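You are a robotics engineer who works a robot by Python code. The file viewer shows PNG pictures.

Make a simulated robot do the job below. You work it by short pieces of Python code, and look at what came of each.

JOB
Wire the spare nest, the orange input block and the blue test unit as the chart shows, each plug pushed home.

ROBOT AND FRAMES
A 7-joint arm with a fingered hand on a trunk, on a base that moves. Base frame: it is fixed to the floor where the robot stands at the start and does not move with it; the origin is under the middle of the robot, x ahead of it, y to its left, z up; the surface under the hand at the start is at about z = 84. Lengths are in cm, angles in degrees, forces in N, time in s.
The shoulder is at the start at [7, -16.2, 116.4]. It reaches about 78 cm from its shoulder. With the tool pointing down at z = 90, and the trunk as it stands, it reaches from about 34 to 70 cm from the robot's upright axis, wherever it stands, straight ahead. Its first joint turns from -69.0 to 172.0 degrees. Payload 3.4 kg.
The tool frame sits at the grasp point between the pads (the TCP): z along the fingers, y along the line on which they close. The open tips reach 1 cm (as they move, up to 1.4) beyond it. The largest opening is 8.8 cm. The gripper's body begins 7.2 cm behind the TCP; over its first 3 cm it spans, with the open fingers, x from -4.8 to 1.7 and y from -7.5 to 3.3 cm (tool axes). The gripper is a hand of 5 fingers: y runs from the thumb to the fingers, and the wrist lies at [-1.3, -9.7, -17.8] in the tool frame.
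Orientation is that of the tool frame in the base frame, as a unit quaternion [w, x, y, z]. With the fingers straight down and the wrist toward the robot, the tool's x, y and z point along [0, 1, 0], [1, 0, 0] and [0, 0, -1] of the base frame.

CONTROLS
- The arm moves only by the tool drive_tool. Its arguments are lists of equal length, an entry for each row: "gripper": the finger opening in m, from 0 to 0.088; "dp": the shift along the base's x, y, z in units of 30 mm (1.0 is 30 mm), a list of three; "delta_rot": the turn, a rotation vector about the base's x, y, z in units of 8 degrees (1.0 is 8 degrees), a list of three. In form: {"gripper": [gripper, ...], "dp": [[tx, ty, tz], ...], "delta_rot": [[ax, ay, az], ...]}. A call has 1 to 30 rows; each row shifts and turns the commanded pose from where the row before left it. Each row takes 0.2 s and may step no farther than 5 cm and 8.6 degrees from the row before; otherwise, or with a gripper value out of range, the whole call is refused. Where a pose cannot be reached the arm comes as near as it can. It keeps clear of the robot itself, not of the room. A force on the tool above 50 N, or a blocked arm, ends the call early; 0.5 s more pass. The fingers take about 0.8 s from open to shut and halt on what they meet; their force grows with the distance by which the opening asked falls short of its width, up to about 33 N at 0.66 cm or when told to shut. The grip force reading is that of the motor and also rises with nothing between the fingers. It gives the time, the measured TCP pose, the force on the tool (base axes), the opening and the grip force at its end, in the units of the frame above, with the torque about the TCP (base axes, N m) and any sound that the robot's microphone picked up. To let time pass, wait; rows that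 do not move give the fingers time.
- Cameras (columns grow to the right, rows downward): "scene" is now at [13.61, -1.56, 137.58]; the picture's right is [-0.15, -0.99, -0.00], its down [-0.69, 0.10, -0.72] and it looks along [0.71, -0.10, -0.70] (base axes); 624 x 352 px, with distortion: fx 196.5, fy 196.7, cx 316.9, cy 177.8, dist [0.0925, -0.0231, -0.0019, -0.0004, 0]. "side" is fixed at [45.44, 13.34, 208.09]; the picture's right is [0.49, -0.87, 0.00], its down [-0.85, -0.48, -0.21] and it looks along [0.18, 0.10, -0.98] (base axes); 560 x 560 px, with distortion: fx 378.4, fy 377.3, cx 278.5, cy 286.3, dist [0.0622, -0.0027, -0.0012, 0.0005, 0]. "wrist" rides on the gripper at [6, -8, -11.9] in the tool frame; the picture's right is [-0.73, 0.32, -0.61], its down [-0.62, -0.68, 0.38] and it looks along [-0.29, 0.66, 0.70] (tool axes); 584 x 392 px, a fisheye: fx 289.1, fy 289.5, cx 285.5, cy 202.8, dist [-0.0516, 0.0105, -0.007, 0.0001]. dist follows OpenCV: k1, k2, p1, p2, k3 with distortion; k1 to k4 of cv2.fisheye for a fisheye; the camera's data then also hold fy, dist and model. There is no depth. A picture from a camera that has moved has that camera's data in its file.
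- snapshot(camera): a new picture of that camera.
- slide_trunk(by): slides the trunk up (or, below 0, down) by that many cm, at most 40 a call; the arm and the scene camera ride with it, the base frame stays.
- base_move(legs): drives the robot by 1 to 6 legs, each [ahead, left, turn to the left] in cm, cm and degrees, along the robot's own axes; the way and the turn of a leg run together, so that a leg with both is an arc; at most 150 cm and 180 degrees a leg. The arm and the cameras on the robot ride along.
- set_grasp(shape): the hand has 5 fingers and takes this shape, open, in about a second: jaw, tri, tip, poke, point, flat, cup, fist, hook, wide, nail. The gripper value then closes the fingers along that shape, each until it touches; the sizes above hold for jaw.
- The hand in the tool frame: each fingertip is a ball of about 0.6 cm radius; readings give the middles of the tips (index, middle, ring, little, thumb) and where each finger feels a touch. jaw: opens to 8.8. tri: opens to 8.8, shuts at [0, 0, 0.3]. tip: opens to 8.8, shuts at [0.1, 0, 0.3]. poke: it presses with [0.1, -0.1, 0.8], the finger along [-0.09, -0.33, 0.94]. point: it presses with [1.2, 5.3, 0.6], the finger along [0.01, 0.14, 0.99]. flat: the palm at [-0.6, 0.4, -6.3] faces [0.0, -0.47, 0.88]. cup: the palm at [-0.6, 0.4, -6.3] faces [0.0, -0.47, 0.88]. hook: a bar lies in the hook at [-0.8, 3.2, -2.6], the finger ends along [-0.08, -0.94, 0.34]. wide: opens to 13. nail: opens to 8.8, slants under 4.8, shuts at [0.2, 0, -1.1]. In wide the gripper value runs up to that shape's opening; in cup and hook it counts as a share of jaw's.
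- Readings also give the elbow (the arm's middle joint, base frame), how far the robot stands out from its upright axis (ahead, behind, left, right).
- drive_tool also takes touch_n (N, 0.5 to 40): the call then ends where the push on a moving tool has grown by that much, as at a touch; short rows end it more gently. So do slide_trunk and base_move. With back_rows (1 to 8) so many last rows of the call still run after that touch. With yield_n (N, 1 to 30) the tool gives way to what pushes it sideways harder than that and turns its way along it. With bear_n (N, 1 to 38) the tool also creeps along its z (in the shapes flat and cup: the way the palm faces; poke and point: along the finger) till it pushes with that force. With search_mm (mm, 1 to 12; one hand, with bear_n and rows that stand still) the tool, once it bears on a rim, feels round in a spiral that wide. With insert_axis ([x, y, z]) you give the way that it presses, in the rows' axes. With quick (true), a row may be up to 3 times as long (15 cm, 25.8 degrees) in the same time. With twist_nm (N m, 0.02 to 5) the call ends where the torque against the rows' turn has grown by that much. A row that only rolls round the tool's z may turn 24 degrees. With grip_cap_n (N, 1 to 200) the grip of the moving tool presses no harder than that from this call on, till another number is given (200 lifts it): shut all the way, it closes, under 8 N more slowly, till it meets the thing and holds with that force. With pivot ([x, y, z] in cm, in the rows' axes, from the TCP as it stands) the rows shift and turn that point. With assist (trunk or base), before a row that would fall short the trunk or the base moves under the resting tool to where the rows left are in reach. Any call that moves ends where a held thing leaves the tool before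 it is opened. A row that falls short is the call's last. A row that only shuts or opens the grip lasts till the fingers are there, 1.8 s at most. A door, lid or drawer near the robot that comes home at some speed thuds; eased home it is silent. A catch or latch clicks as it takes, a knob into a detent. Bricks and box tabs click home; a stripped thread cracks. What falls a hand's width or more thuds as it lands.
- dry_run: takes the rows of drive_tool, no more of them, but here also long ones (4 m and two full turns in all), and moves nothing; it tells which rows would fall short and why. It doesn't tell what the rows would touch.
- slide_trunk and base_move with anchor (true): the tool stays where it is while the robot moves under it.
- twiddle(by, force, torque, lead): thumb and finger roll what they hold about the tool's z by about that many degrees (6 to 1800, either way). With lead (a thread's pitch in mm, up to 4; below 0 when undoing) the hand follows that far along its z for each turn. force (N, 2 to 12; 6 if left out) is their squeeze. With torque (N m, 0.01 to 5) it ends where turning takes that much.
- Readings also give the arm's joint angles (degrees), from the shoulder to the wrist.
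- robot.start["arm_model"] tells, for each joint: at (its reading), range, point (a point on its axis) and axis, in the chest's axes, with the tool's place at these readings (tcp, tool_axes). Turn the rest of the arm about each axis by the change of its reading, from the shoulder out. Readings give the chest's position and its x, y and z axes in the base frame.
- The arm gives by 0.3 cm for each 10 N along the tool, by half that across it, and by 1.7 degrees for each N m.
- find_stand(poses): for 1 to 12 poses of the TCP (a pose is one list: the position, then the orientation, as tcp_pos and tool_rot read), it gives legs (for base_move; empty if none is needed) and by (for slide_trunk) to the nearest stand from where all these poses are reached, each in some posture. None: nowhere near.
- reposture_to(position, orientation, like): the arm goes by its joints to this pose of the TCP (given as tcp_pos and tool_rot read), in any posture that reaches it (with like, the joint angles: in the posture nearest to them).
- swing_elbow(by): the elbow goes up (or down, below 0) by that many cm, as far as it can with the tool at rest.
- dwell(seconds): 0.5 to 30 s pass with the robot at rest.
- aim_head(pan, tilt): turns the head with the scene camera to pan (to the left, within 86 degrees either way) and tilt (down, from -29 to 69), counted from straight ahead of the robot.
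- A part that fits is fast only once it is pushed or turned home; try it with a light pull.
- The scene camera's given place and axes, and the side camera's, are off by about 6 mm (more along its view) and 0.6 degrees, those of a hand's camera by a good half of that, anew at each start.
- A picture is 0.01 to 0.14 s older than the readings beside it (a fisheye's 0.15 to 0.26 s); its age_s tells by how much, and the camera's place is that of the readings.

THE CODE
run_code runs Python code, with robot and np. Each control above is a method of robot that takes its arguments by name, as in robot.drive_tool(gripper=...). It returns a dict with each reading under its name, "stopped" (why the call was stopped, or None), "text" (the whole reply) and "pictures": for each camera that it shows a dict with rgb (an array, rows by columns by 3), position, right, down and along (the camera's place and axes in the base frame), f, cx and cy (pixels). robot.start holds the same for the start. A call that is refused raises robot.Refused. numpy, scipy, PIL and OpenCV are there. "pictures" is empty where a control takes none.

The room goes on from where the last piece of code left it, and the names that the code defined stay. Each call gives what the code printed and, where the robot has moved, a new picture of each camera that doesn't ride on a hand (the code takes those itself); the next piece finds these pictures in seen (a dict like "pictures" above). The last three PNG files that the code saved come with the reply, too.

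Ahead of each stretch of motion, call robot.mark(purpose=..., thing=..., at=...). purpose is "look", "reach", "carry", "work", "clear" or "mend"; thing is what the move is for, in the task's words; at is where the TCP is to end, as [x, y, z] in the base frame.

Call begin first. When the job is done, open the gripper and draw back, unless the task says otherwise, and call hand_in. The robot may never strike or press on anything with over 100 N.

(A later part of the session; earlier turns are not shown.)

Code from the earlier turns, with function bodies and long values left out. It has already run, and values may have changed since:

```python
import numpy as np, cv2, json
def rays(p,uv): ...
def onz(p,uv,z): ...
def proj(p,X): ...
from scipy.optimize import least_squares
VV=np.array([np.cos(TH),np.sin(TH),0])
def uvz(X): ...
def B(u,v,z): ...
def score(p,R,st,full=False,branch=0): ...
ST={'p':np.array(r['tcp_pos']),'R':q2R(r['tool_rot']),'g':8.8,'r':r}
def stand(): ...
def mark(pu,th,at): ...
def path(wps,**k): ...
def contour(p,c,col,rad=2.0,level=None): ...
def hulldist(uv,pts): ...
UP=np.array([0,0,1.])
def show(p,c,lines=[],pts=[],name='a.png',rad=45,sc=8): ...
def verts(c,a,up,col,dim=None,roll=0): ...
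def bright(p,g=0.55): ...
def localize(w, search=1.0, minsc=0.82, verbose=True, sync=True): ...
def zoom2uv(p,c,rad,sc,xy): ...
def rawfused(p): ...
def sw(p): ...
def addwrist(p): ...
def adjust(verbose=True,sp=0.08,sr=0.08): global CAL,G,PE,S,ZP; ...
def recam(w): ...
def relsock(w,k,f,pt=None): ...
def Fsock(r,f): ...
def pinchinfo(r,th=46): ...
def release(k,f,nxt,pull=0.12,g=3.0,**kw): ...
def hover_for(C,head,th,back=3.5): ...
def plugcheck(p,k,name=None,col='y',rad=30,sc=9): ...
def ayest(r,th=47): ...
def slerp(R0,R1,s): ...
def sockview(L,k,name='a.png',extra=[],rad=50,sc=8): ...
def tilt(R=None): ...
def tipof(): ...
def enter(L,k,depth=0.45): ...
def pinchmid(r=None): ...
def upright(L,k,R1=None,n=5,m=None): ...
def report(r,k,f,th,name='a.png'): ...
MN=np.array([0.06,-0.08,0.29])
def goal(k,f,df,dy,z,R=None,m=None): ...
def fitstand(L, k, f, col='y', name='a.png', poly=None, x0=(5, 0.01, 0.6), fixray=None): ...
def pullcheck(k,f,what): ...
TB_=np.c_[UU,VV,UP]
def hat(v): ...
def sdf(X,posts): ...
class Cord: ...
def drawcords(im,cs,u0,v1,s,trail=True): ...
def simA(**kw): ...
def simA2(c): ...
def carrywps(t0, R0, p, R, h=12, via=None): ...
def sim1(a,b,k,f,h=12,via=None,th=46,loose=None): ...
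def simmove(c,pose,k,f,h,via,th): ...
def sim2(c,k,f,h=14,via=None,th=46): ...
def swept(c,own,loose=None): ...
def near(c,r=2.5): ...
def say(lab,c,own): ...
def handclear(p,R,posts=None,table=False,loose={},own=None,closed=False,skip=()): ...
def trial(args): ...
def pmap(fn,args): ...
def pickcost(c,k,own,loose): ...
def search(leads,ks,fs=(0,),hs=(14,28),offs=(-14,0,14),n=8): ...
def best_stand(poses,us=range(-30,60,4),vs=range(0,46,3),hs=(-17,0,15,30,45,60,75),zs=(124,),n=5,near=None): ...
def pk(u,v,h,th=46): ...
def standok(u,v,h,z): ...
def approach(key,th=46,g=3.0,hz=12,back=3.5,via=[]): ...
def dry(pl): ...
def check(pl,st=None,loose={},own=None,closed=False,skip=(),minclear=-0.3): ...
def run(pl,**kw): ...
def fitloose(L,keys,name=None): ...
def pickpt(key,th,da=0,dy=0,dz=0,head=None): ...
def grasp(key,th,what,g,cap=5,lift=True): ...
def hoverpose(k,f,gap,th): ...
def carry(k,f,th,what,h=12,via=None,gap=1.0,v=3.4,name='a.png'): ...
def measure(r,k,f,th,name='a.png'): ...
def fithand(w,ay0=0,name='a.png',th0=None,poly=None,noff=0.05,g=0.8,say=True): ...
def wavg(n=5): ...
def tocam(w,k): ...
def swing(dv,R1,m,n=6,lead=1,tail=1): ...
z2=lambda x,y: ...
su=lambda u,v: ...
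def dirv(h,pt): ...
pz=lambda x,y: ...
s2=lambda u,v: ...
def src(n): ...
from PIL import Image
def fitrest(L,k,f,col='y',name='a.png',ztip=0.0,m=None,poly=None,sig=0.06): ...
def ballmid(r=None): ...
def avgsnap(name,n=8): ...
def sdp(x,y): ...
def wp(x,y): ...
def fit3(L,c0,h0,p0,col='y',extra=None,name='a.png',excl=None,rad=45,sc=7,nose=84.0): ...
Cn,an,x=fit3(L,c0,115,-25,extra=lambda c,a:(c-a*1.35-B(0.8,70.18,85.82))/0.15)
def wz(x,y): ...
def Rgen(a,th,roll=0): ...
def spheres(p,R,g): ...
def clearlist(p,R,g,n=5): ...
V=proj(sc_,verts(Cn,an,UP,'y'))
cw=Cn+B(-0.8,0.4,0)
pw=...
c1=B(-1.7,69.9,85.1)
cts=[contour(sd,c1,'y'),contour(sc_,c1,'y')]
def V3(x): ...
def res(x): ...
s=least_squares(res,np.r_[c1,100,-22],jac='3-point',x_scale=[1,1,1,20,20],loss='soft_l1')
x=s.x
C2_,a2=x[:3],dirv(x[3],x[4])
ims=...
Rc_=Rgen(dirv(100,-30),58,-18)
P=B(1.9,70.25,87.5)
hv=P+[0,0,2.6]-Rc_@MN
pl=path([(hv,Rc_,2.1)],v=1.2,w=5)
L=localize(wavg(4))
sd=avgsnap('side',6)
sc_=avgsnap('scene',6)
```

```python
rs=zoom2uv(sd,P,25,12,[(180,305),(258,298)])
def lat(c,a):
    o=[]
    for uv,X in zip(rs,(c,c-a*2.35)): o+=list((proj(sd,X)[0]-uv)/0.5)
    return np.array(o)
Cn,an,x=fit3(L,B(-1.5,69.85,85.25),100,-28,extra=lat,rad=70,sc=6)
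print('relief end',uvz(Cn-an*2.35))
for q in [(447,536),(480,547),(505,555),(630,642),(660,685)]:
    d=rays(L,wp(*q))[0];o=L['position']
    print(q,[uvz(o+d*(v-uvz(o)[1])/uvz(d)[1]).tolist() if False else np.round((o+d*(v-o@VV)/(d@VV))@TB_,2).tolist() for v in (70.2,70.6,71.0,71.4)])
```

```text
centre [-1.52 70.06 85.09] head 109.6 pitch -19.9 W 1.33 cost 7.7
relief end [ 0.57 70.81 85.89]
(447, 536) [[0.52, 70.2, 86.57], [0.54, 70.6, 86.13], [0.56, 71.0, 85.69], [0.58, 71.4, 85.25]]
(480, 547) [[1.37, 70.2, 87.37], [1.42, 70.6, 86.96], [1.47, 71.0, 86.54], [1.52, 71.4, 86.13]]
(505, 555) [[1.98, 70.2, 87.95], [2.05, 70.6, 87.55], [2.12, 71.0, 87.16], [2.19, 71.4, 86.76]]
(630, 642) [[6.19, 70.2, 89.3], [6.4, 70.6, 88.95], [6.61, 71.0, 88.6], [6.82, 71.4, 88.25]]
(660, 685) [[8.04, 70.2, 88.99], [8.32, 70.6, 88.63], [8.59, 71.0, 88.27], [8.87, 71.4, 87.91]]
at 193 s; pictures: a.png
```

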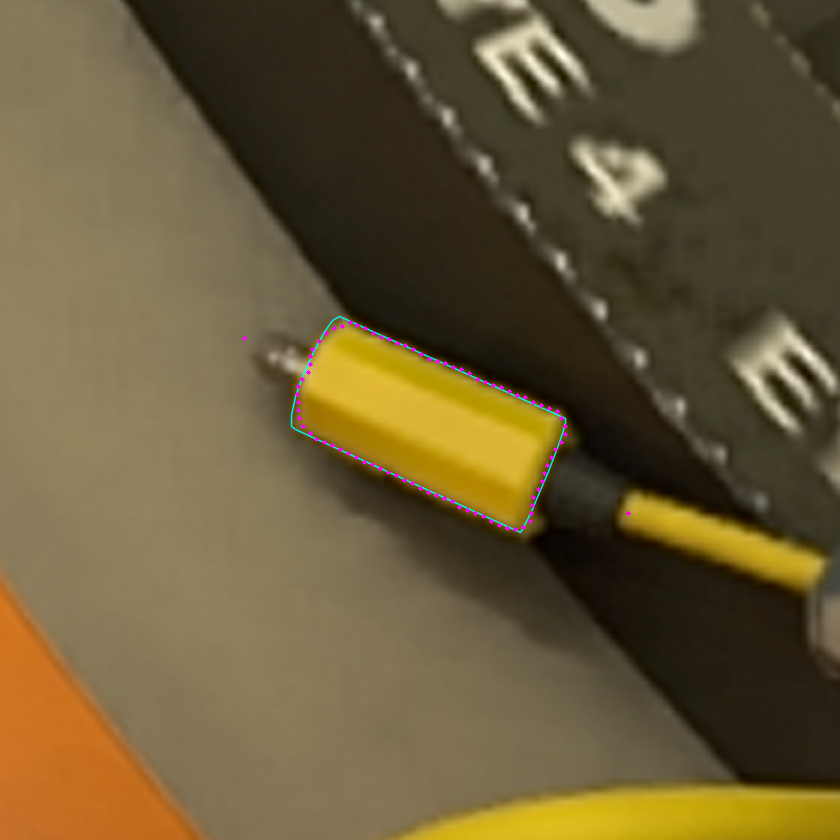

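```python
for q in [(180,305),(232,301),(250,299),(272,296)]:
    print(q,uvz(onz(sd,zoom2uv(sd,P,25,12,q),86.2)[0]))
for p0_ in (-24,-28,-32):
    c_,a_,x_=fit3(L,B(-1.5,69.95,85.25),104,p0_,extra=lambda c,a:np.r_[(np.degrees(np.arcsin(a[2]))-p0_)/0.3],name=None);print('   relief end',uvz(c_-a_*2.35))
show(sd,P,[],[],'a.png',rad=16,sc=25)
```

```text
(180, 305) [-1.67 69.84 86.2 ]
(232, 301) [-0.31 70.23 86.2 ]
(250, 299) [ 0.16 70.38 86.2 ]
(272, 296) [ 0.73 70.59 86.2 ]
centre [-1.5  70.03 85.14] head 106.5 pitch -23.9 W 1.32 cost 7.4
   relief end [ 0.55 70.64 86.09]
centre [-1.49 70.   85.2 ] head 102.4 pitch -28.0 W 1.31 cost 9.2
   relief end [ 0.54 70.44 86.3 ]
centre [-1.47 69.91 85.31] head 98.0 pitch -32.0 W 1.31 cost 9.8
   relief end [ 0.5  70.19 86.55]
at 193 s; pictures: a.png
```

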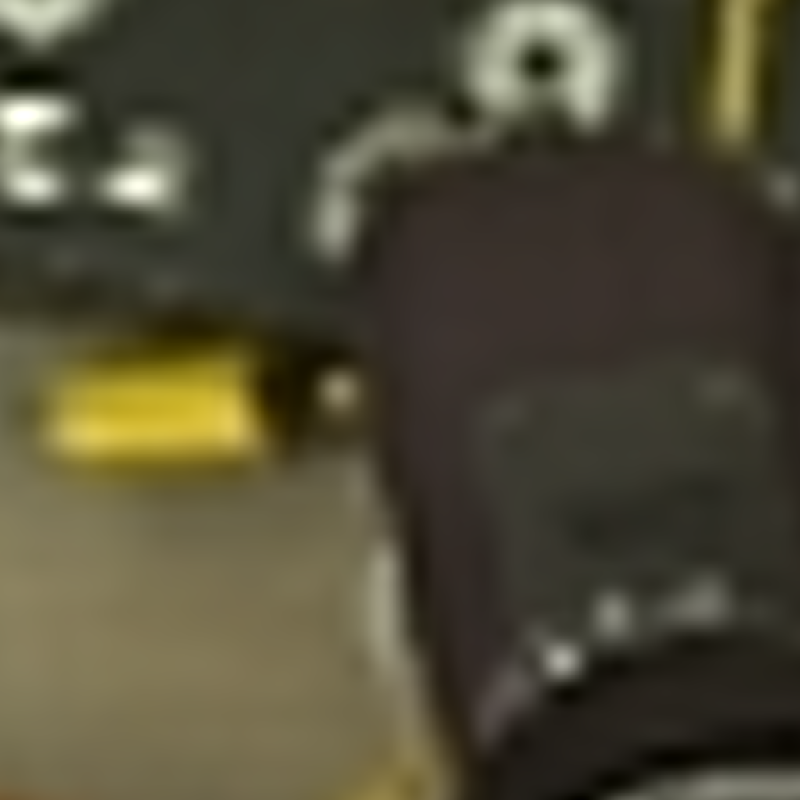

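```python
P=B(2.6,70.85,87.65);tg=P-Rc_@MN;p0=ST['p'].copy()
pl=[(p0+(tg-p0)*s,Rc_,2.1) for s in (0.3,0.6,0.85,1.0)];assert dry(pl)
r=run(pl);L=localize(wavg(3));ft=np.array(r['fingertips'])
print('tips',uvz(L['t']+L['Rt']@ft[0]),uvz(L['t']+L['Rt']@ft[4]),'meet',uvz(L['t']+L['Rt']@MN))
show(bright(L,0.75),P,[],[proj(L,L['t']+L['Rt']@MN),proj(L,[B(2.1,70.85,87.3),B(0.54,70.5,86.25)])],'a.png',rad=70,sc=6)
```

```text
t 194.6 uvz [ 3.05 70.75 88.11] err [-0.   -0.41  0.16] [ 0.19 -0.31 -0.13] F [0.3, 0.6, 0.5] open 1.78 0.0 q [ 15.  26. -22. 105. -10. -74.  52.] stop None
   | joints allow a turn about the tool's z of: [40.0, -230.0]
rings ['E2', 'E4', 'E7', 'I4', 'I5'] shift uvz [-0.28  0.14 -0.23] rot [-0.01  0.05  0.05] rms px 0.16
tips [ 2.32 72.44 87.93] [ 3.3  69.38 87.18] meet [ 2.77 70.87 87.61]
at 195 s; pictures: scene, side, a.png
```

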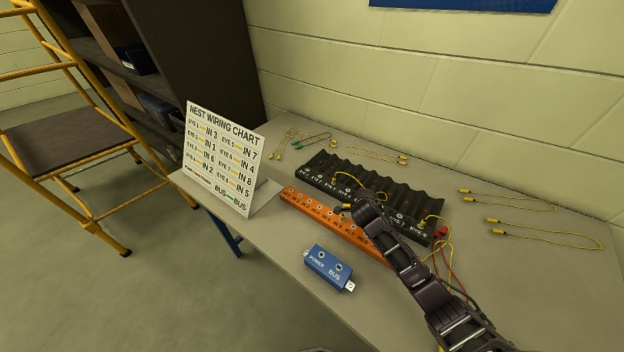

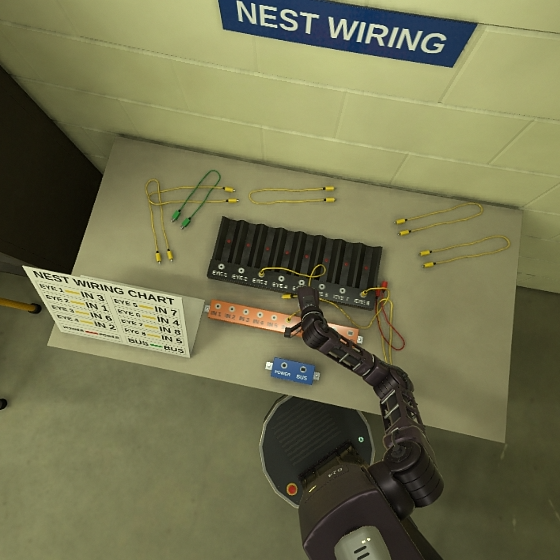

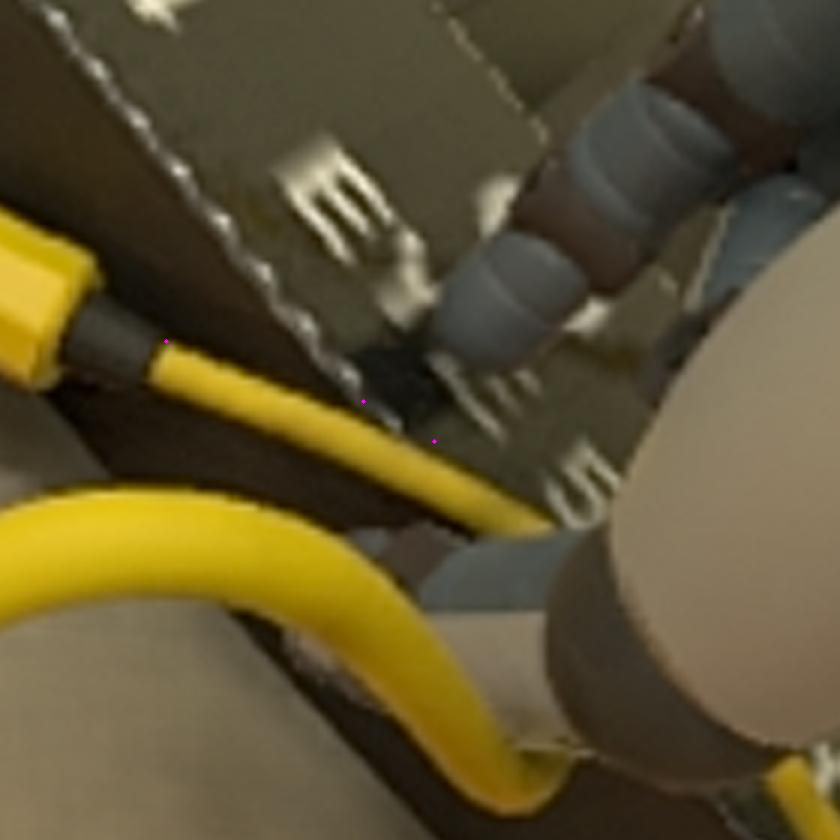

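```python
sd=avgsnap('side',8);show(sd,B(1.9,70.25,87.5),[],[proj(sd,B(0.54,70.5,86.25))],'a.png',rad=16,sc=25)
for q in [(160,366),(300,420),(420,473),(530,527)]:
    d=rays(L,zoom2uv(L,P,70,6,q))[0];o=L['position']
    print(q,[np.round((o+d*(v-o@VV)/(d@VV))@TB_,2).tolist() for v in (70.2,70.5,70.82,71.1)])
c_,a_,x_=fit3(L,B(-1.5,69.95,85.15),104,-24,name='b.png',rad=60);print('relief end',uvz(c_-a_*2.35))
```

```text
(160, 366) [[0.69, 70.2, 86.27], [0.68, 70.5, 85.99], [0.68, 70.82, 85.69], [0.67, 71.1, 85.43]]
(300, 420) [[1.84, 70.2, 87.14], [1.87, 70.5, 86.88], [1.89, 70.82, 86.61], [1.91, 71.1, 86.37]]
(420, 473) [[2.83, 70.2, 87.78], [2.88, 70.5, 87.54], [2.93, 70.82, 87.28], [2.98, 71.1, 87.06]]
(530, 527) [[3.75, 70.2, 88.3], [3.82, 70.5, 88.07], [3.9, 70.82, 87.83], [3.97, 71.1, 87.61]]
centre [-1.45 70.09 85.  ] head 110.1 pitch -16.0 W 1.32 cost 4.6
relief end [ 0.67 70.86 85.65]
at 195 s; pictures: a.png, b.png
```

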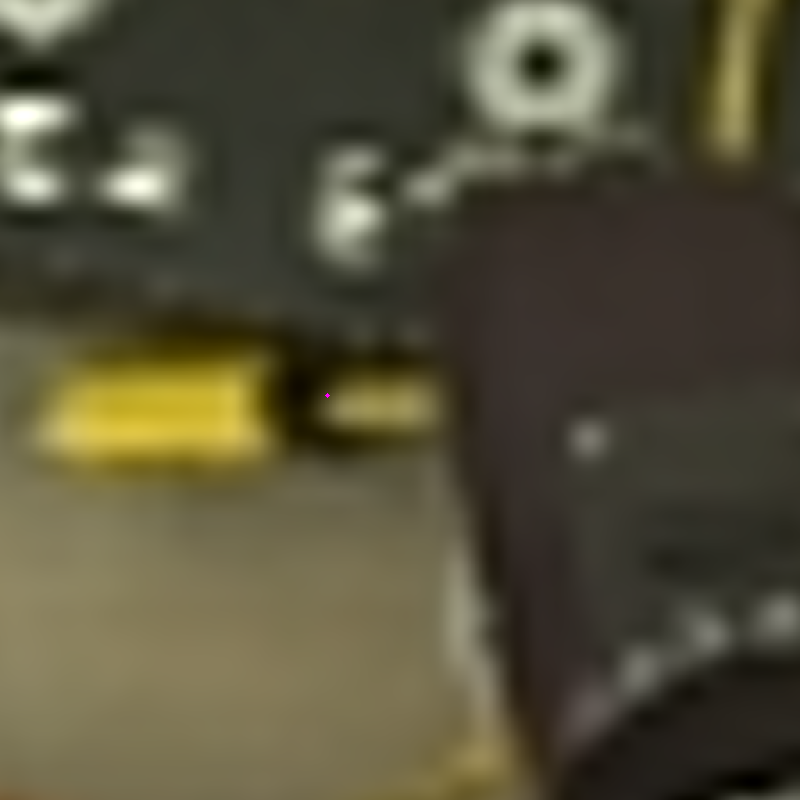

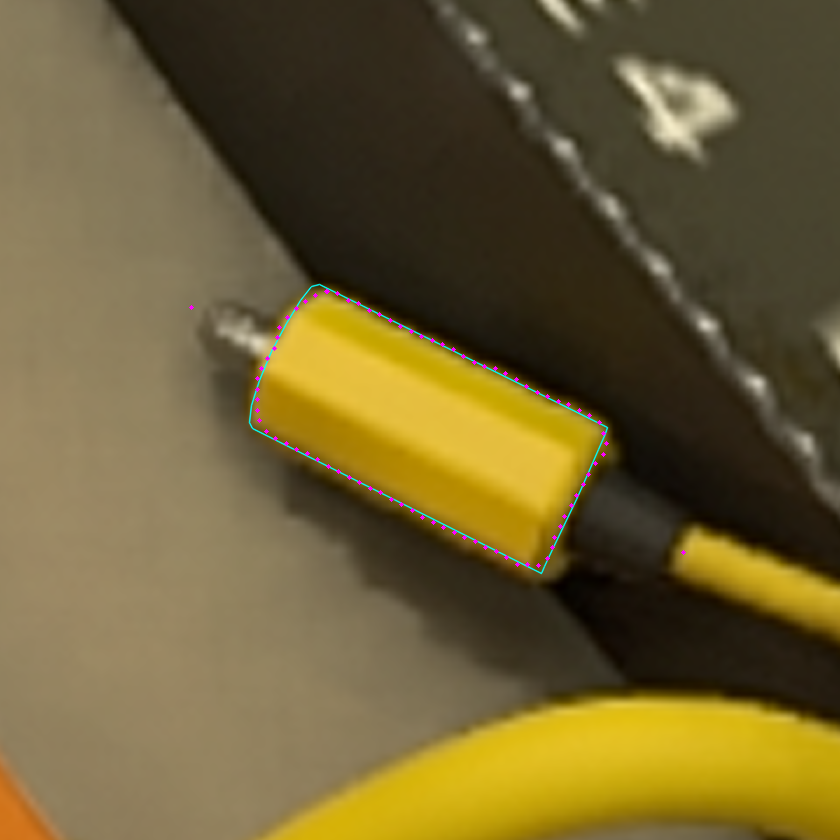

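```python
Rc2=Rgen(dirv(100,-28),62,-36);P=B(3.0,70.85,87.52);tg=P-Rc2@MN
print(uvz(Rc2[:,1]),score(tg,Rc2,stand()),clearlist(tg,Rc2,2.1),clearlist(tg,Rc2,0.1))
p0=ST['p'].copy();R0=ST['R'].copy()
pl=[(p0+(tg-p0)*s,slerp(R0,Rc2,s),2.1) for s in (0.3,0.65,1.0)];assert dry(pl)
r=run(pl);L=localize(wavg(3));ft=np.array(r['fingertips'])
print('tips',uvz(L['t']+L['Rt']@ft[0]),uvz(L['t']+L['Rt']@ft[4]),'meet',uvz(L['t']+L['Rt']@MN))
show(bright(L,0.75),P,[],[proj(L,L['t']+L['Rt']@MN),proj(L,[B(2.9,70.8,87.3),B(0.68,70.4,86.1)])],'a.png',rad=70,sc=6)
```

```text
[-0.41  0.75  0.52] 14.623249038841502 [(0.5, 'itip', 2), (0.54, 'ttip', 2), (2.1, 'ttip', 5), (2.14, 'tmcp', 0), (2.23, 'idip', 2)] [(-0.18, 'ttip', 2), (-0.02, 'itip', 2), (1.85, 'tip', 2), (1.87, 'idip', 2), (2.14, 'tmcp', 0)]
t 195.8 uvz [ 3.56 70.46 88.15] err [-0.17 -0.56  0.34] [-0.42  0.17  0.09] F [-0.6, 1.3, 1.3] open 1.96 0.0 q [  8.  28. -25. 106. -27. -58.  57.] stop None
   | joints allow a turn about the tool's z of: [70.0, -270.0]
rings ['E1', 'E2', 'E7', 'I4', 'I5'] shift uvz [-0.3   0.11 -0.19] rot [-0.07  0.15 -0.03] rms px 0.09
tips [ 2.43 72.01 88.37] [ 3.88 69.41 86.71] meet [ 3.07 70.66 87.62]
at 196 s; pictures: scene, side, a.png
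```

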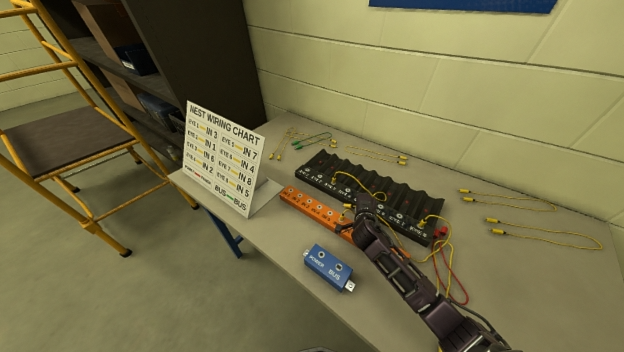

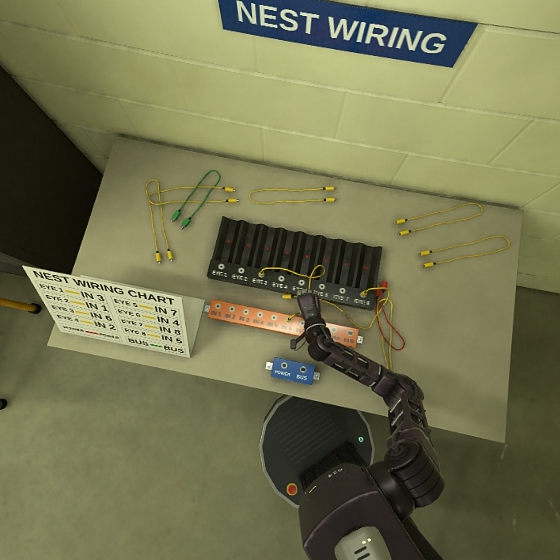

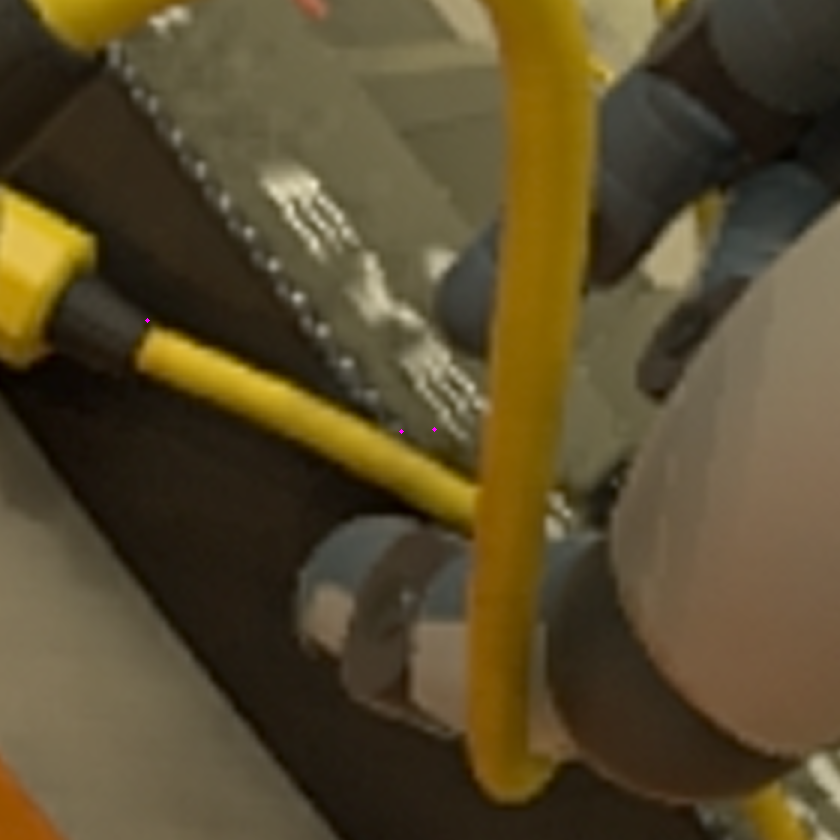

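```python
p0=ST['p'].copy();R=Rc2
pA=p0+B(0,0.92,-0.28);pB=pA+B(0.3,-0.75,0.45)
r=run([(p0+B(0,0.4,-0.28),R,2.1),(pA,R,2.1),(pA,R,2.1)]+[(pA+(pB-pA)*s,R,0) for s in (0.35,0.7,1,1,1)],grip_cap_n=4)
L=localize(wavg(3));ft=np.array(r['fingertips']);print(ft[[0,4]])
print('tips',uvz(L['t']+L['Rt']@ft[0]),uvz(L['t']+L['Rt']@ft[4]),'meet',uvz(L['t']+L['Rt']@MN))
show(bright(L,0.75),P,[],[proj(L,L['t']+L['Rt']@MN)],'a.png',rad=80,sc=5)
```

```text
t 197.4 uvz [ 3.78 70.77 88.09] err [ 0.1  -0.33  0.  ] [ 0.24 -0.07  0.04] F [0.1, 0.5, 0.7] open 0.71 0.0 q [  8.  29. -25. 106. -28. -58.  59.] stop None
   | mean force: [0.2, -0.21, 0.47]
   | joints allow a turn about the tool's z of: [70.0, -270.0]
rings ['E1', 'E2', 'E7', 'I4', 'I5'] shift uvz [-0.27  0.05 -0.11] rot [ 0.03 -0.07  0.05] rms px 0.08
[[ 0.16  0.08  0.18]
 [-0.04 -1.82  0.33]]
tips [ 3.19 70.9  87.87] [ 4.13 69.65 86.76] meet [ 3.33 70.88 87.7 ]
at 198 s; pictures: scene, side, a.png
```

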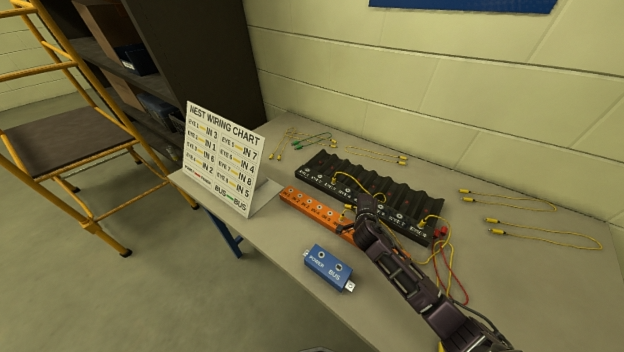

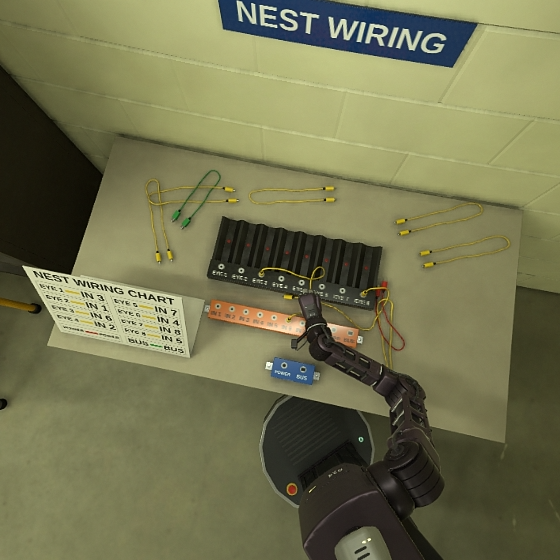

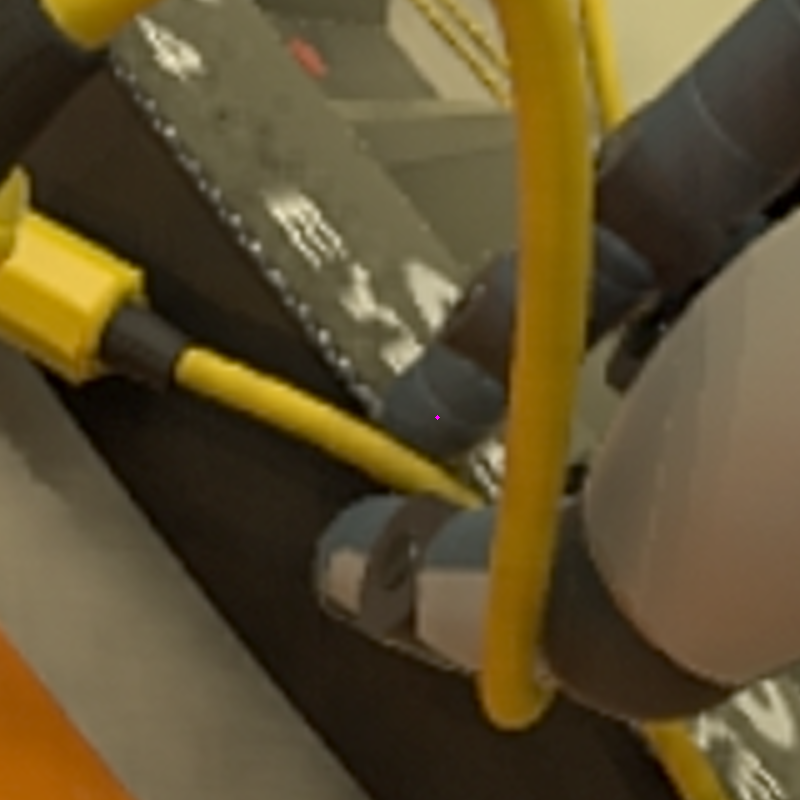

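```python
p0=ST['p'].copy();R=ST['R'].copy()
pA=p0+B(0,0.52,-0.38);pB=pA+B(0,0.05,1.5)
r=run([(p0+B(0,0.0,-0.38),R,2.1),(p0+B(0,0.2,-0.38),R,2.1),(pA,R,2.1),(pA,R,2.1)]+[(pA+(pB-pA)*s,R,2.1) for s in (0.25,0.5,0.75,1)])
L=localize(wavg(3));ft=np.array(r['fingertips']);print(ft[[0,4]])
print('tips',uvz(L['t']+L['Rt']@ft[0]),uvz(L['t']+L['Rt']@ft[4]),'meet',uvz(L['t']+L['Rt']@MN))
show(bright(L,0.75),L['t'],[],[proj(L,L['t']+L['Rt']@MN)],'a.png',rad=100,sc=4)
```

```text
t 199.7 uvz [ 3.61 71.32 89.28] err [-0.01 -0.23  0.17] [ 0.17  0.06 -0.1 ] F [0.7, 0.6, -0.3] open 2.18 0.0 q [  9.  30. -25. 107. -25. -59.  57.] stop None
   | joints allow a turn about the tool's z of: [70.0, -270.0]
rings ['E1', 'E2', 'E5', 'I5'] shift uvz [-0.2   0.07 -0.34] rot [-0.14  0.02  0.04] rms px 0.06
[[ 0.    1.72  0.32]
 [-0.02 -1.62  0.19]]
tips [ 2.67 72.84 89.56] [ 4.09 70.29 87.93] meet [ 3.36 71.45 88.64]
at 200 s; pictures: scene, side, a.png
```

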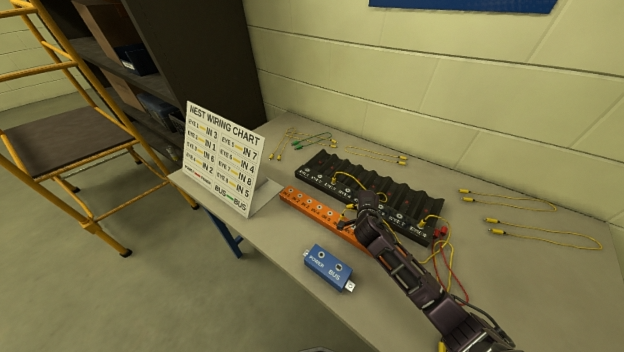

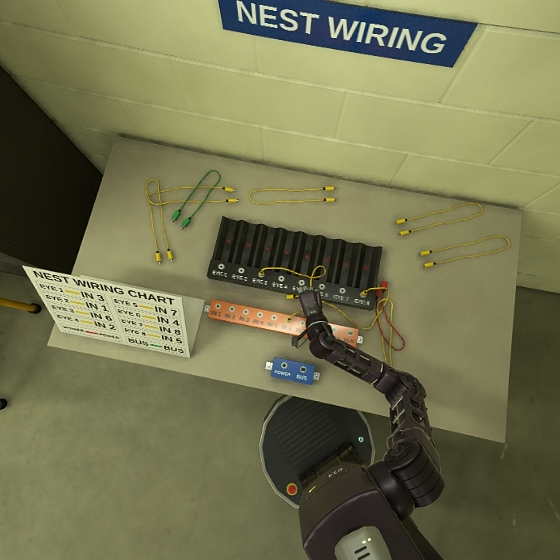

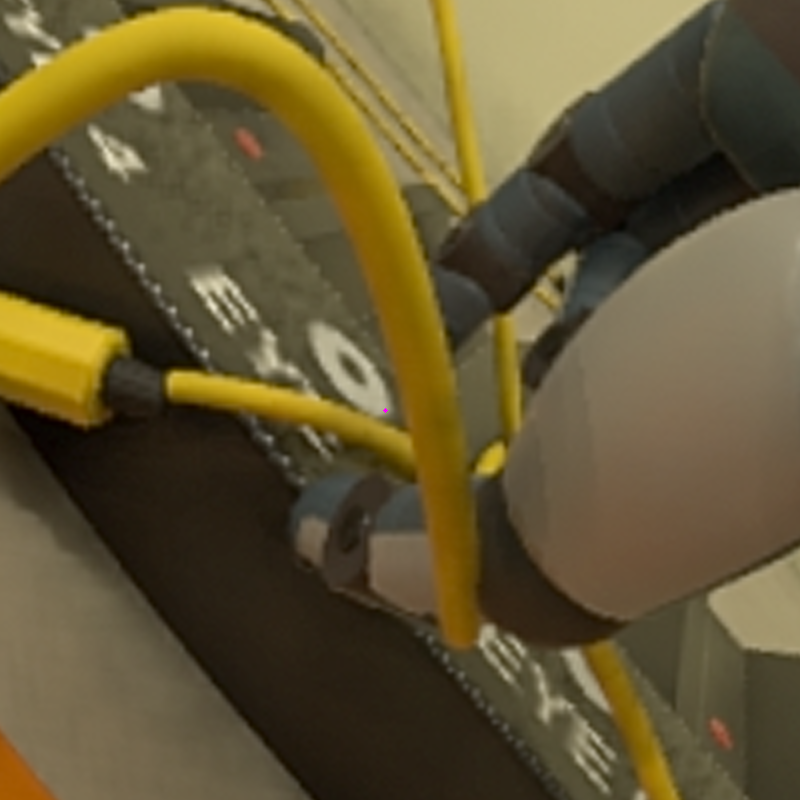

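```python
p0=ST['p'].copy();R=ST['R'].copy();pB=p0-R[:,1]*0.3+R[:,2]*0.1
r=run([(p0+(pB-p0)*s,R,0) for s in (0.5,1,1,1,1)],grip_cap_n=4)
L=localize(wavg(3));ft=np.array(r['fingertips']);print(ft[[0,4]])
print('tips',uvz(L['t']+L['Rt']@ft[0]),uvz(L['t']+L['Rt']@ft[4]),'meet',uvz(L['t']+L['Rt']@MN))
show(bright(L,0.75),L['t'],[],[proj(L,L['t']+L['Rt']@MN)],'a.png',rad=100,sc=4)
```

```text
t 201.2 uvz [ 3.69 71.05 89.09] err [-0.11 -0.2   0.4 ] [ 0.06  0.1  -0.04] F [-0.2, 0.3, 0.1] open 0.0 3.1 q [  8.  30. -25. 107. -26. -59.  57.] stop None
   | mean force: [0.18, 0.01, 0.1]
   | joints allow a turn about the tool's z of: [70.0, -270.0]
rings ['E1', 'E2', 'E6', 'I5'] shift uvz [-0.23  0.1  -0.08] rot [-0.05 -0.03  0.03] rms px 0.05
[[ 0.2   0.26  0.41]
 [-0.1  -0.76  0.37]]
tips [ 3.13 71.48 88.75] [ 3.83 70.83 88.28] meet [ 3.42 71.23 88.69]
at 202 s; pictures: scene, side, a.png
```

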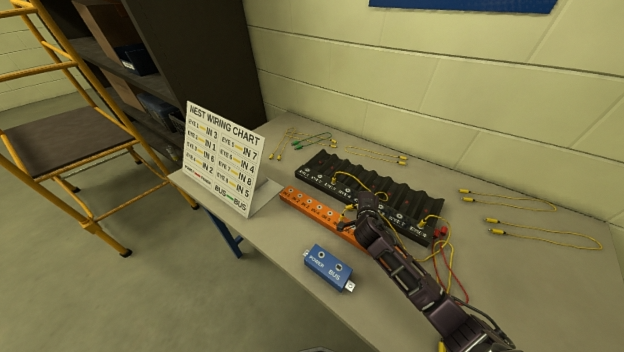

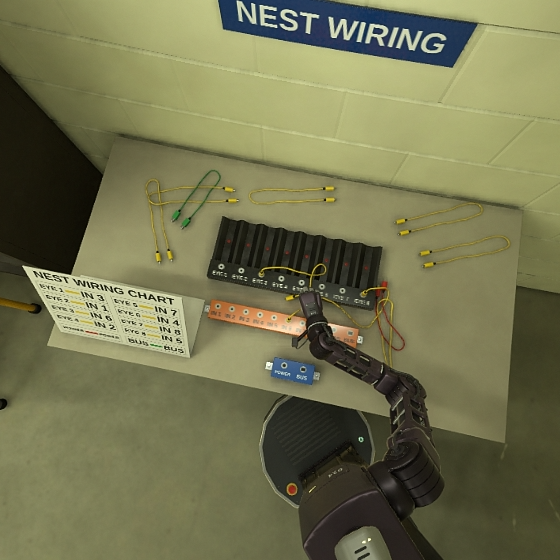

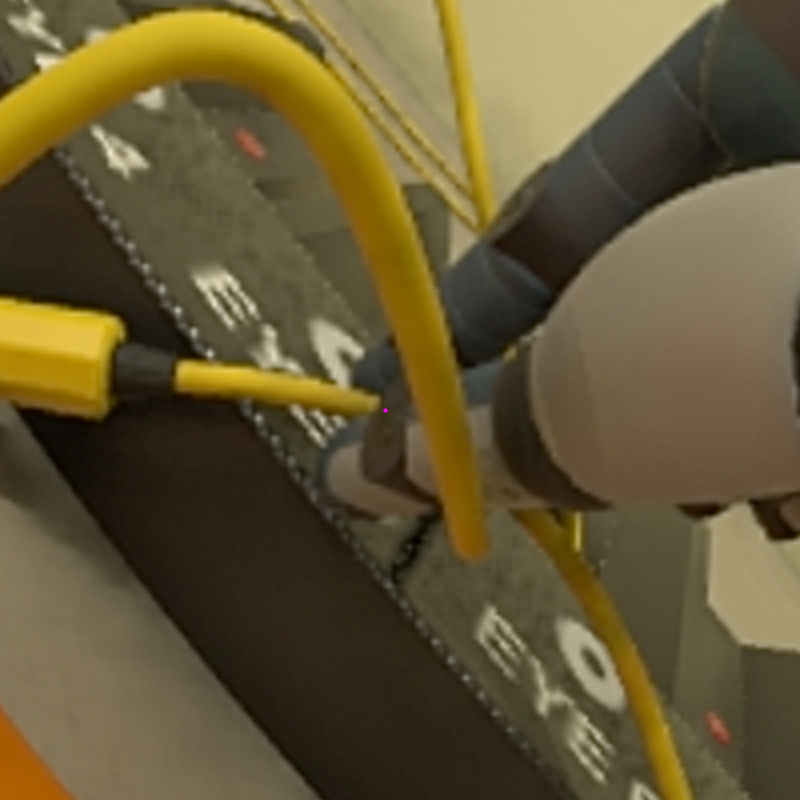

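```python
R0=ST['R'].copy();R1=Rgen(dirv(97,-15),60,-15)
pl=path([(B(3.3,70.9,91.5)-R0@MN,slerp(R0,R1,0.35),None),(B(3.0,71.2,94.3)-R1@MN,R1,None)],v=1.3,w=5,blend=1.5);check(pl,closed=True)
mark('mend','dropped yellow plug onto the nest bar',B(3,74,89.5))
r=run(pl);L=localize(wavg(3));sd=avgsnap('side',4)
Image.fromarray(bright(L,0.8)['rgb']).resize((1168,784),Image.LANCZOS).save('a.png');show(sd,B(0,71,88),[],[],'b.png',rad=30,sc=12)
```

```text
n 6 min score 8.2 clear (1.6, 'ttip/2') at row 0
t 203.1 uvz [ 3.33 70.99 94.78] err [-0.17 -0.27  0.2 ] [ 0.11  0.1  -0.21] F [-0.3, 0.4, -0.5] open 0.0 4.3 q [ 16.  28. -14. 114.  -0. -79.  57.] stop None
   | joints allow a turn about the tool's z of: [0.0, -240.0]
rings ['E1', 'E2', 'E4', 'E5', 'E6', 'E7', 'I4', 'I5'] shift uvz [-0.25  0.19 -0.07] rot [0.02 0.03 0.09] rms px 0.11
at 203 s; pictures: scene, side, a.png, b.png
```

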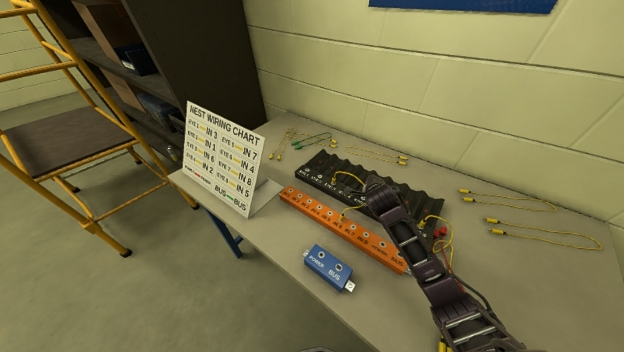

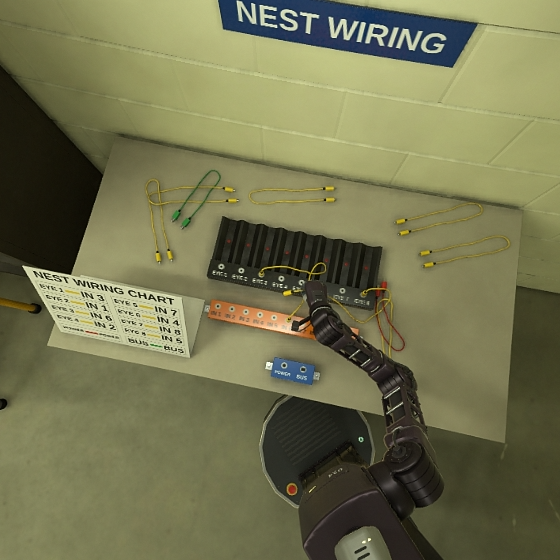

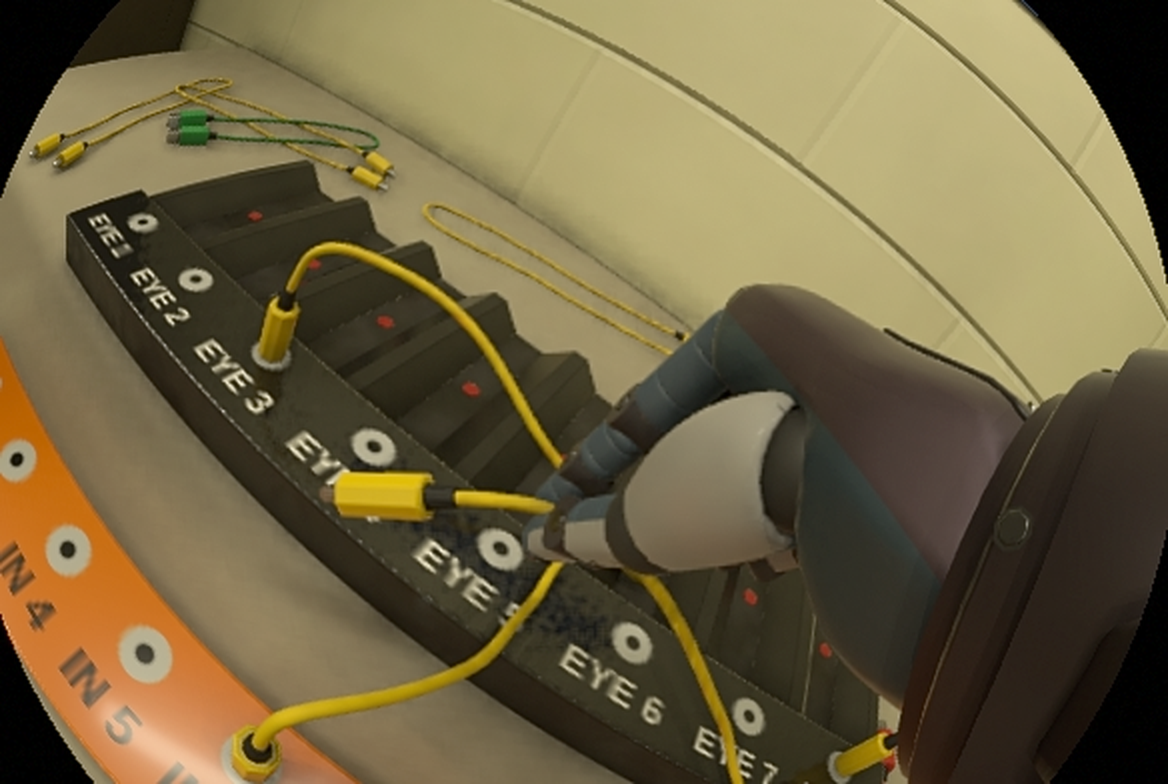

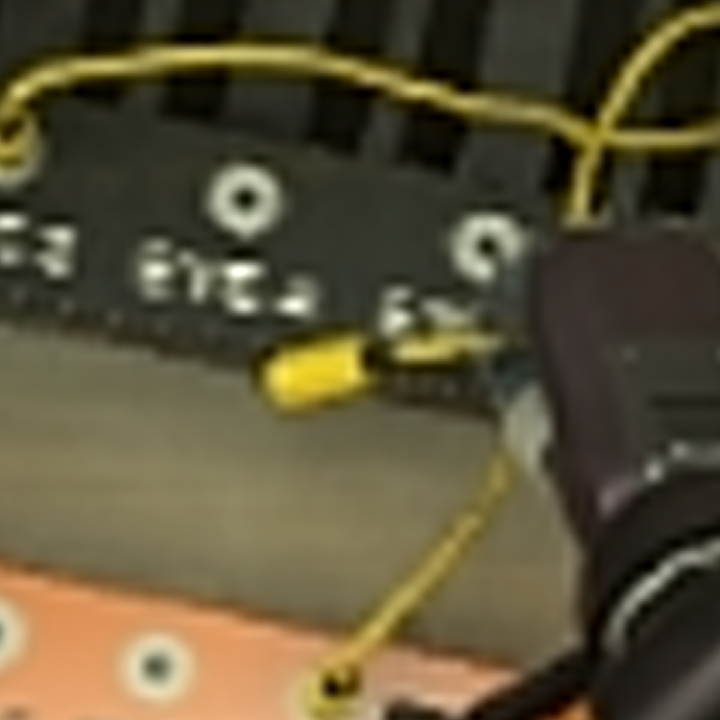

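```python
R0=ST['R'].copy();R1=Rgen(dirv(97,-8),55,-8)
pl=path([(B(1.6,75.2,93.8)-R0@MN,slerp(R0,R1,0.4),None),(B(1.6,76,91.8)-R1@MN,R1,None),(B(2.3,76,88.6)-R1@MN,R1,None)],v=1.3,w=5,blend=1.2);check(pl,closed=True)
r=run(pl);L=localize(wavg(3));sd=avgsnap('side',4)
Image.fromarray(bright(L,0.8)['rgb']).resize((1168,784),Image.LANCZOS).save('a.png');show(sd,B(0,73,88),[],[],'b.png',rad=30,sc=12)
```

```text
n 8 min score 15.8 clear (0.6, 'ttip/2') at row 7
t 205.5 uvz [ 2.69 75.94 88.86] err [-0.06 -0.25  0.02] [ 0.23 -0.3  -0.01] F [-0.1, 0.3, -0.4] open 0.0 4.3 q [ 16.  27.  -8.  94.  12. -57.  56.] stop None
   | joints allow a turn about the tool's z of: [30.0, -40.0]
rings ['E1', 'E2', 'E6'] shift uvz [-0.19  0.23 -0.1 ] rot [-0.07 -0.03  0.06] rms px 0.06
at 206 s; pictures: scene, side, a.png, b.png
```

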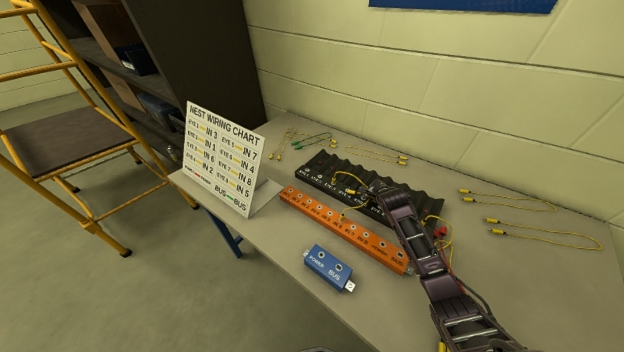

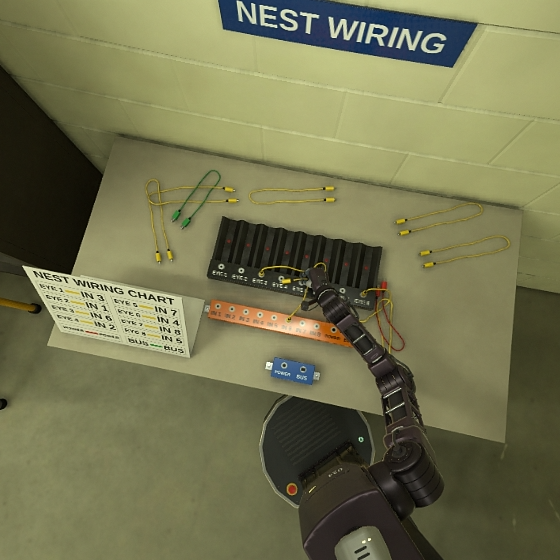

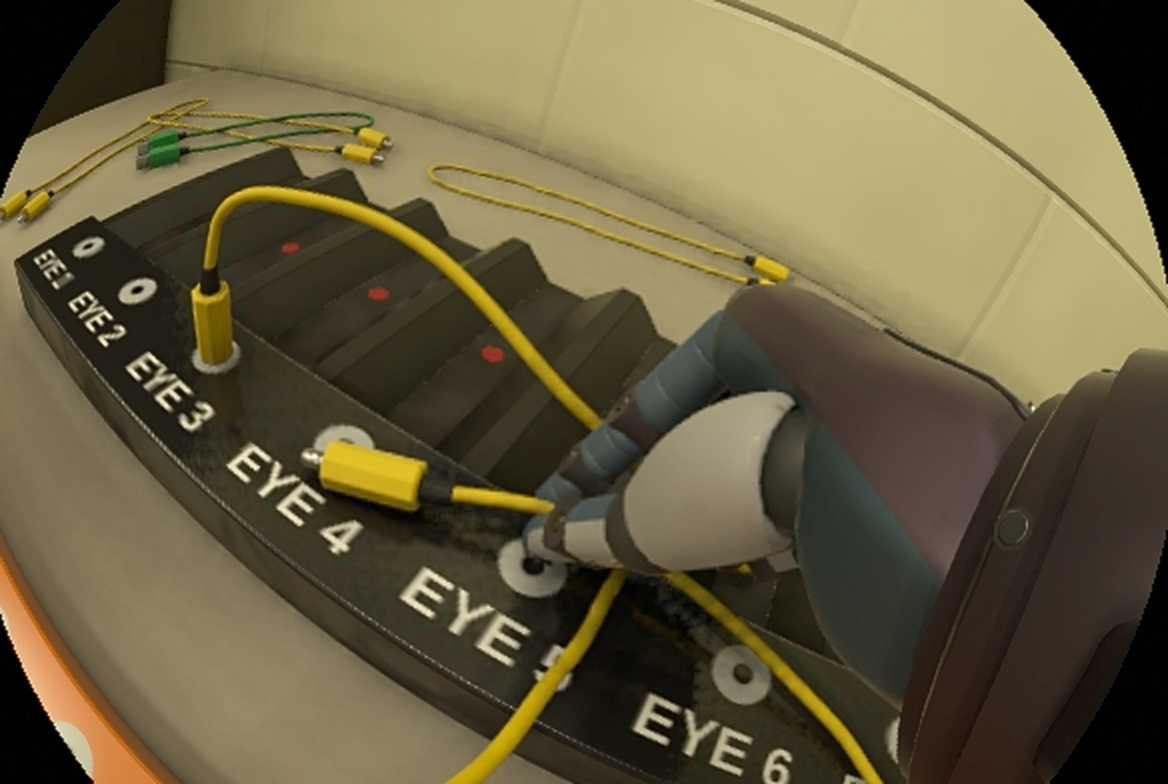

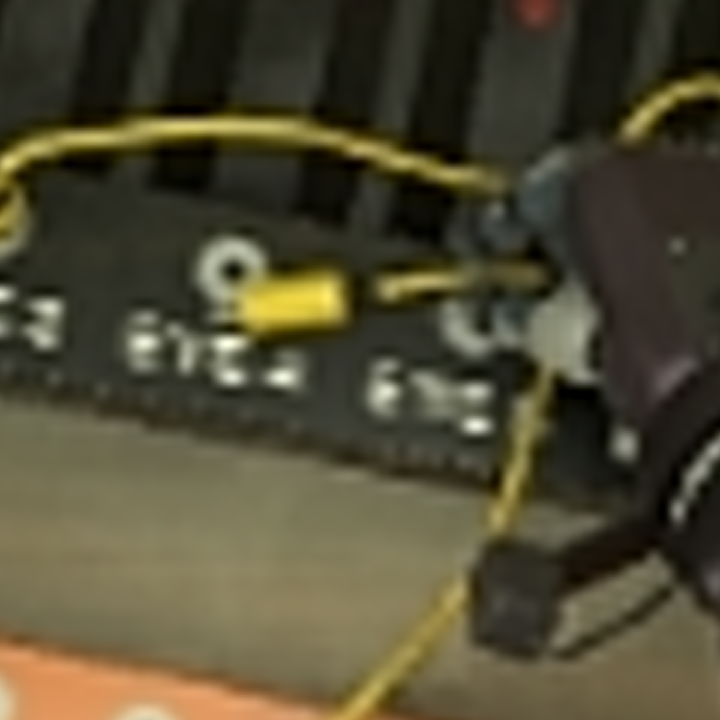

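```python
ZB=87.16+0.63;th=45
hv,R=hover_for(B(-2.4,74.4,ZB),108,th,3.3)
pl=[(ST['p'],ST['R'],3.0)]*2+path([(hv,R,3.0)],v=1.0,w=5,g0=3.0);check(pl)
mark('mend','yellow plug on the nest bar',hv)
r=run(pl);L=localize(wavg(3));sd=avgsnap('side',4)
Image.fromarray(bright(L,0.8)['rgb']).resize((1168,784),Image.LANCZOS).save('b.png')
Cn,an,x=fit3(L,B(-2.4,74.4,ZB),108,-3,nose=87.16)
```

```text
n 7 min score 24.4 clear (0.4, 'ttip/2') at row 0
t 208.4 uvz [ 0.42 74.4  90.47] err [-0.25 -0.29  0.21] [-0.27  0.11 -0.34] F [-0.3, -0.2, -1.1] open 2.92 0.0 q [ 18.  33.  -8.  88.  46. -47.  45.] stop None
   | joints allow a turn about the tool's z of: [120.0, -20.0]
rings ['E1', 'E2', 'I1', 'I2', 'I3'] shift uvz [ 0.06  0.63 -0.37] rot [-0.6  -0.42 -0.22] rms px 0.34
centre [-2.26 74.42 88.1 ] head 120.7 pitch 13.0 W 1.30 cost 95.6
at 208 s; pictures: scene, side, b.png, a.png
```

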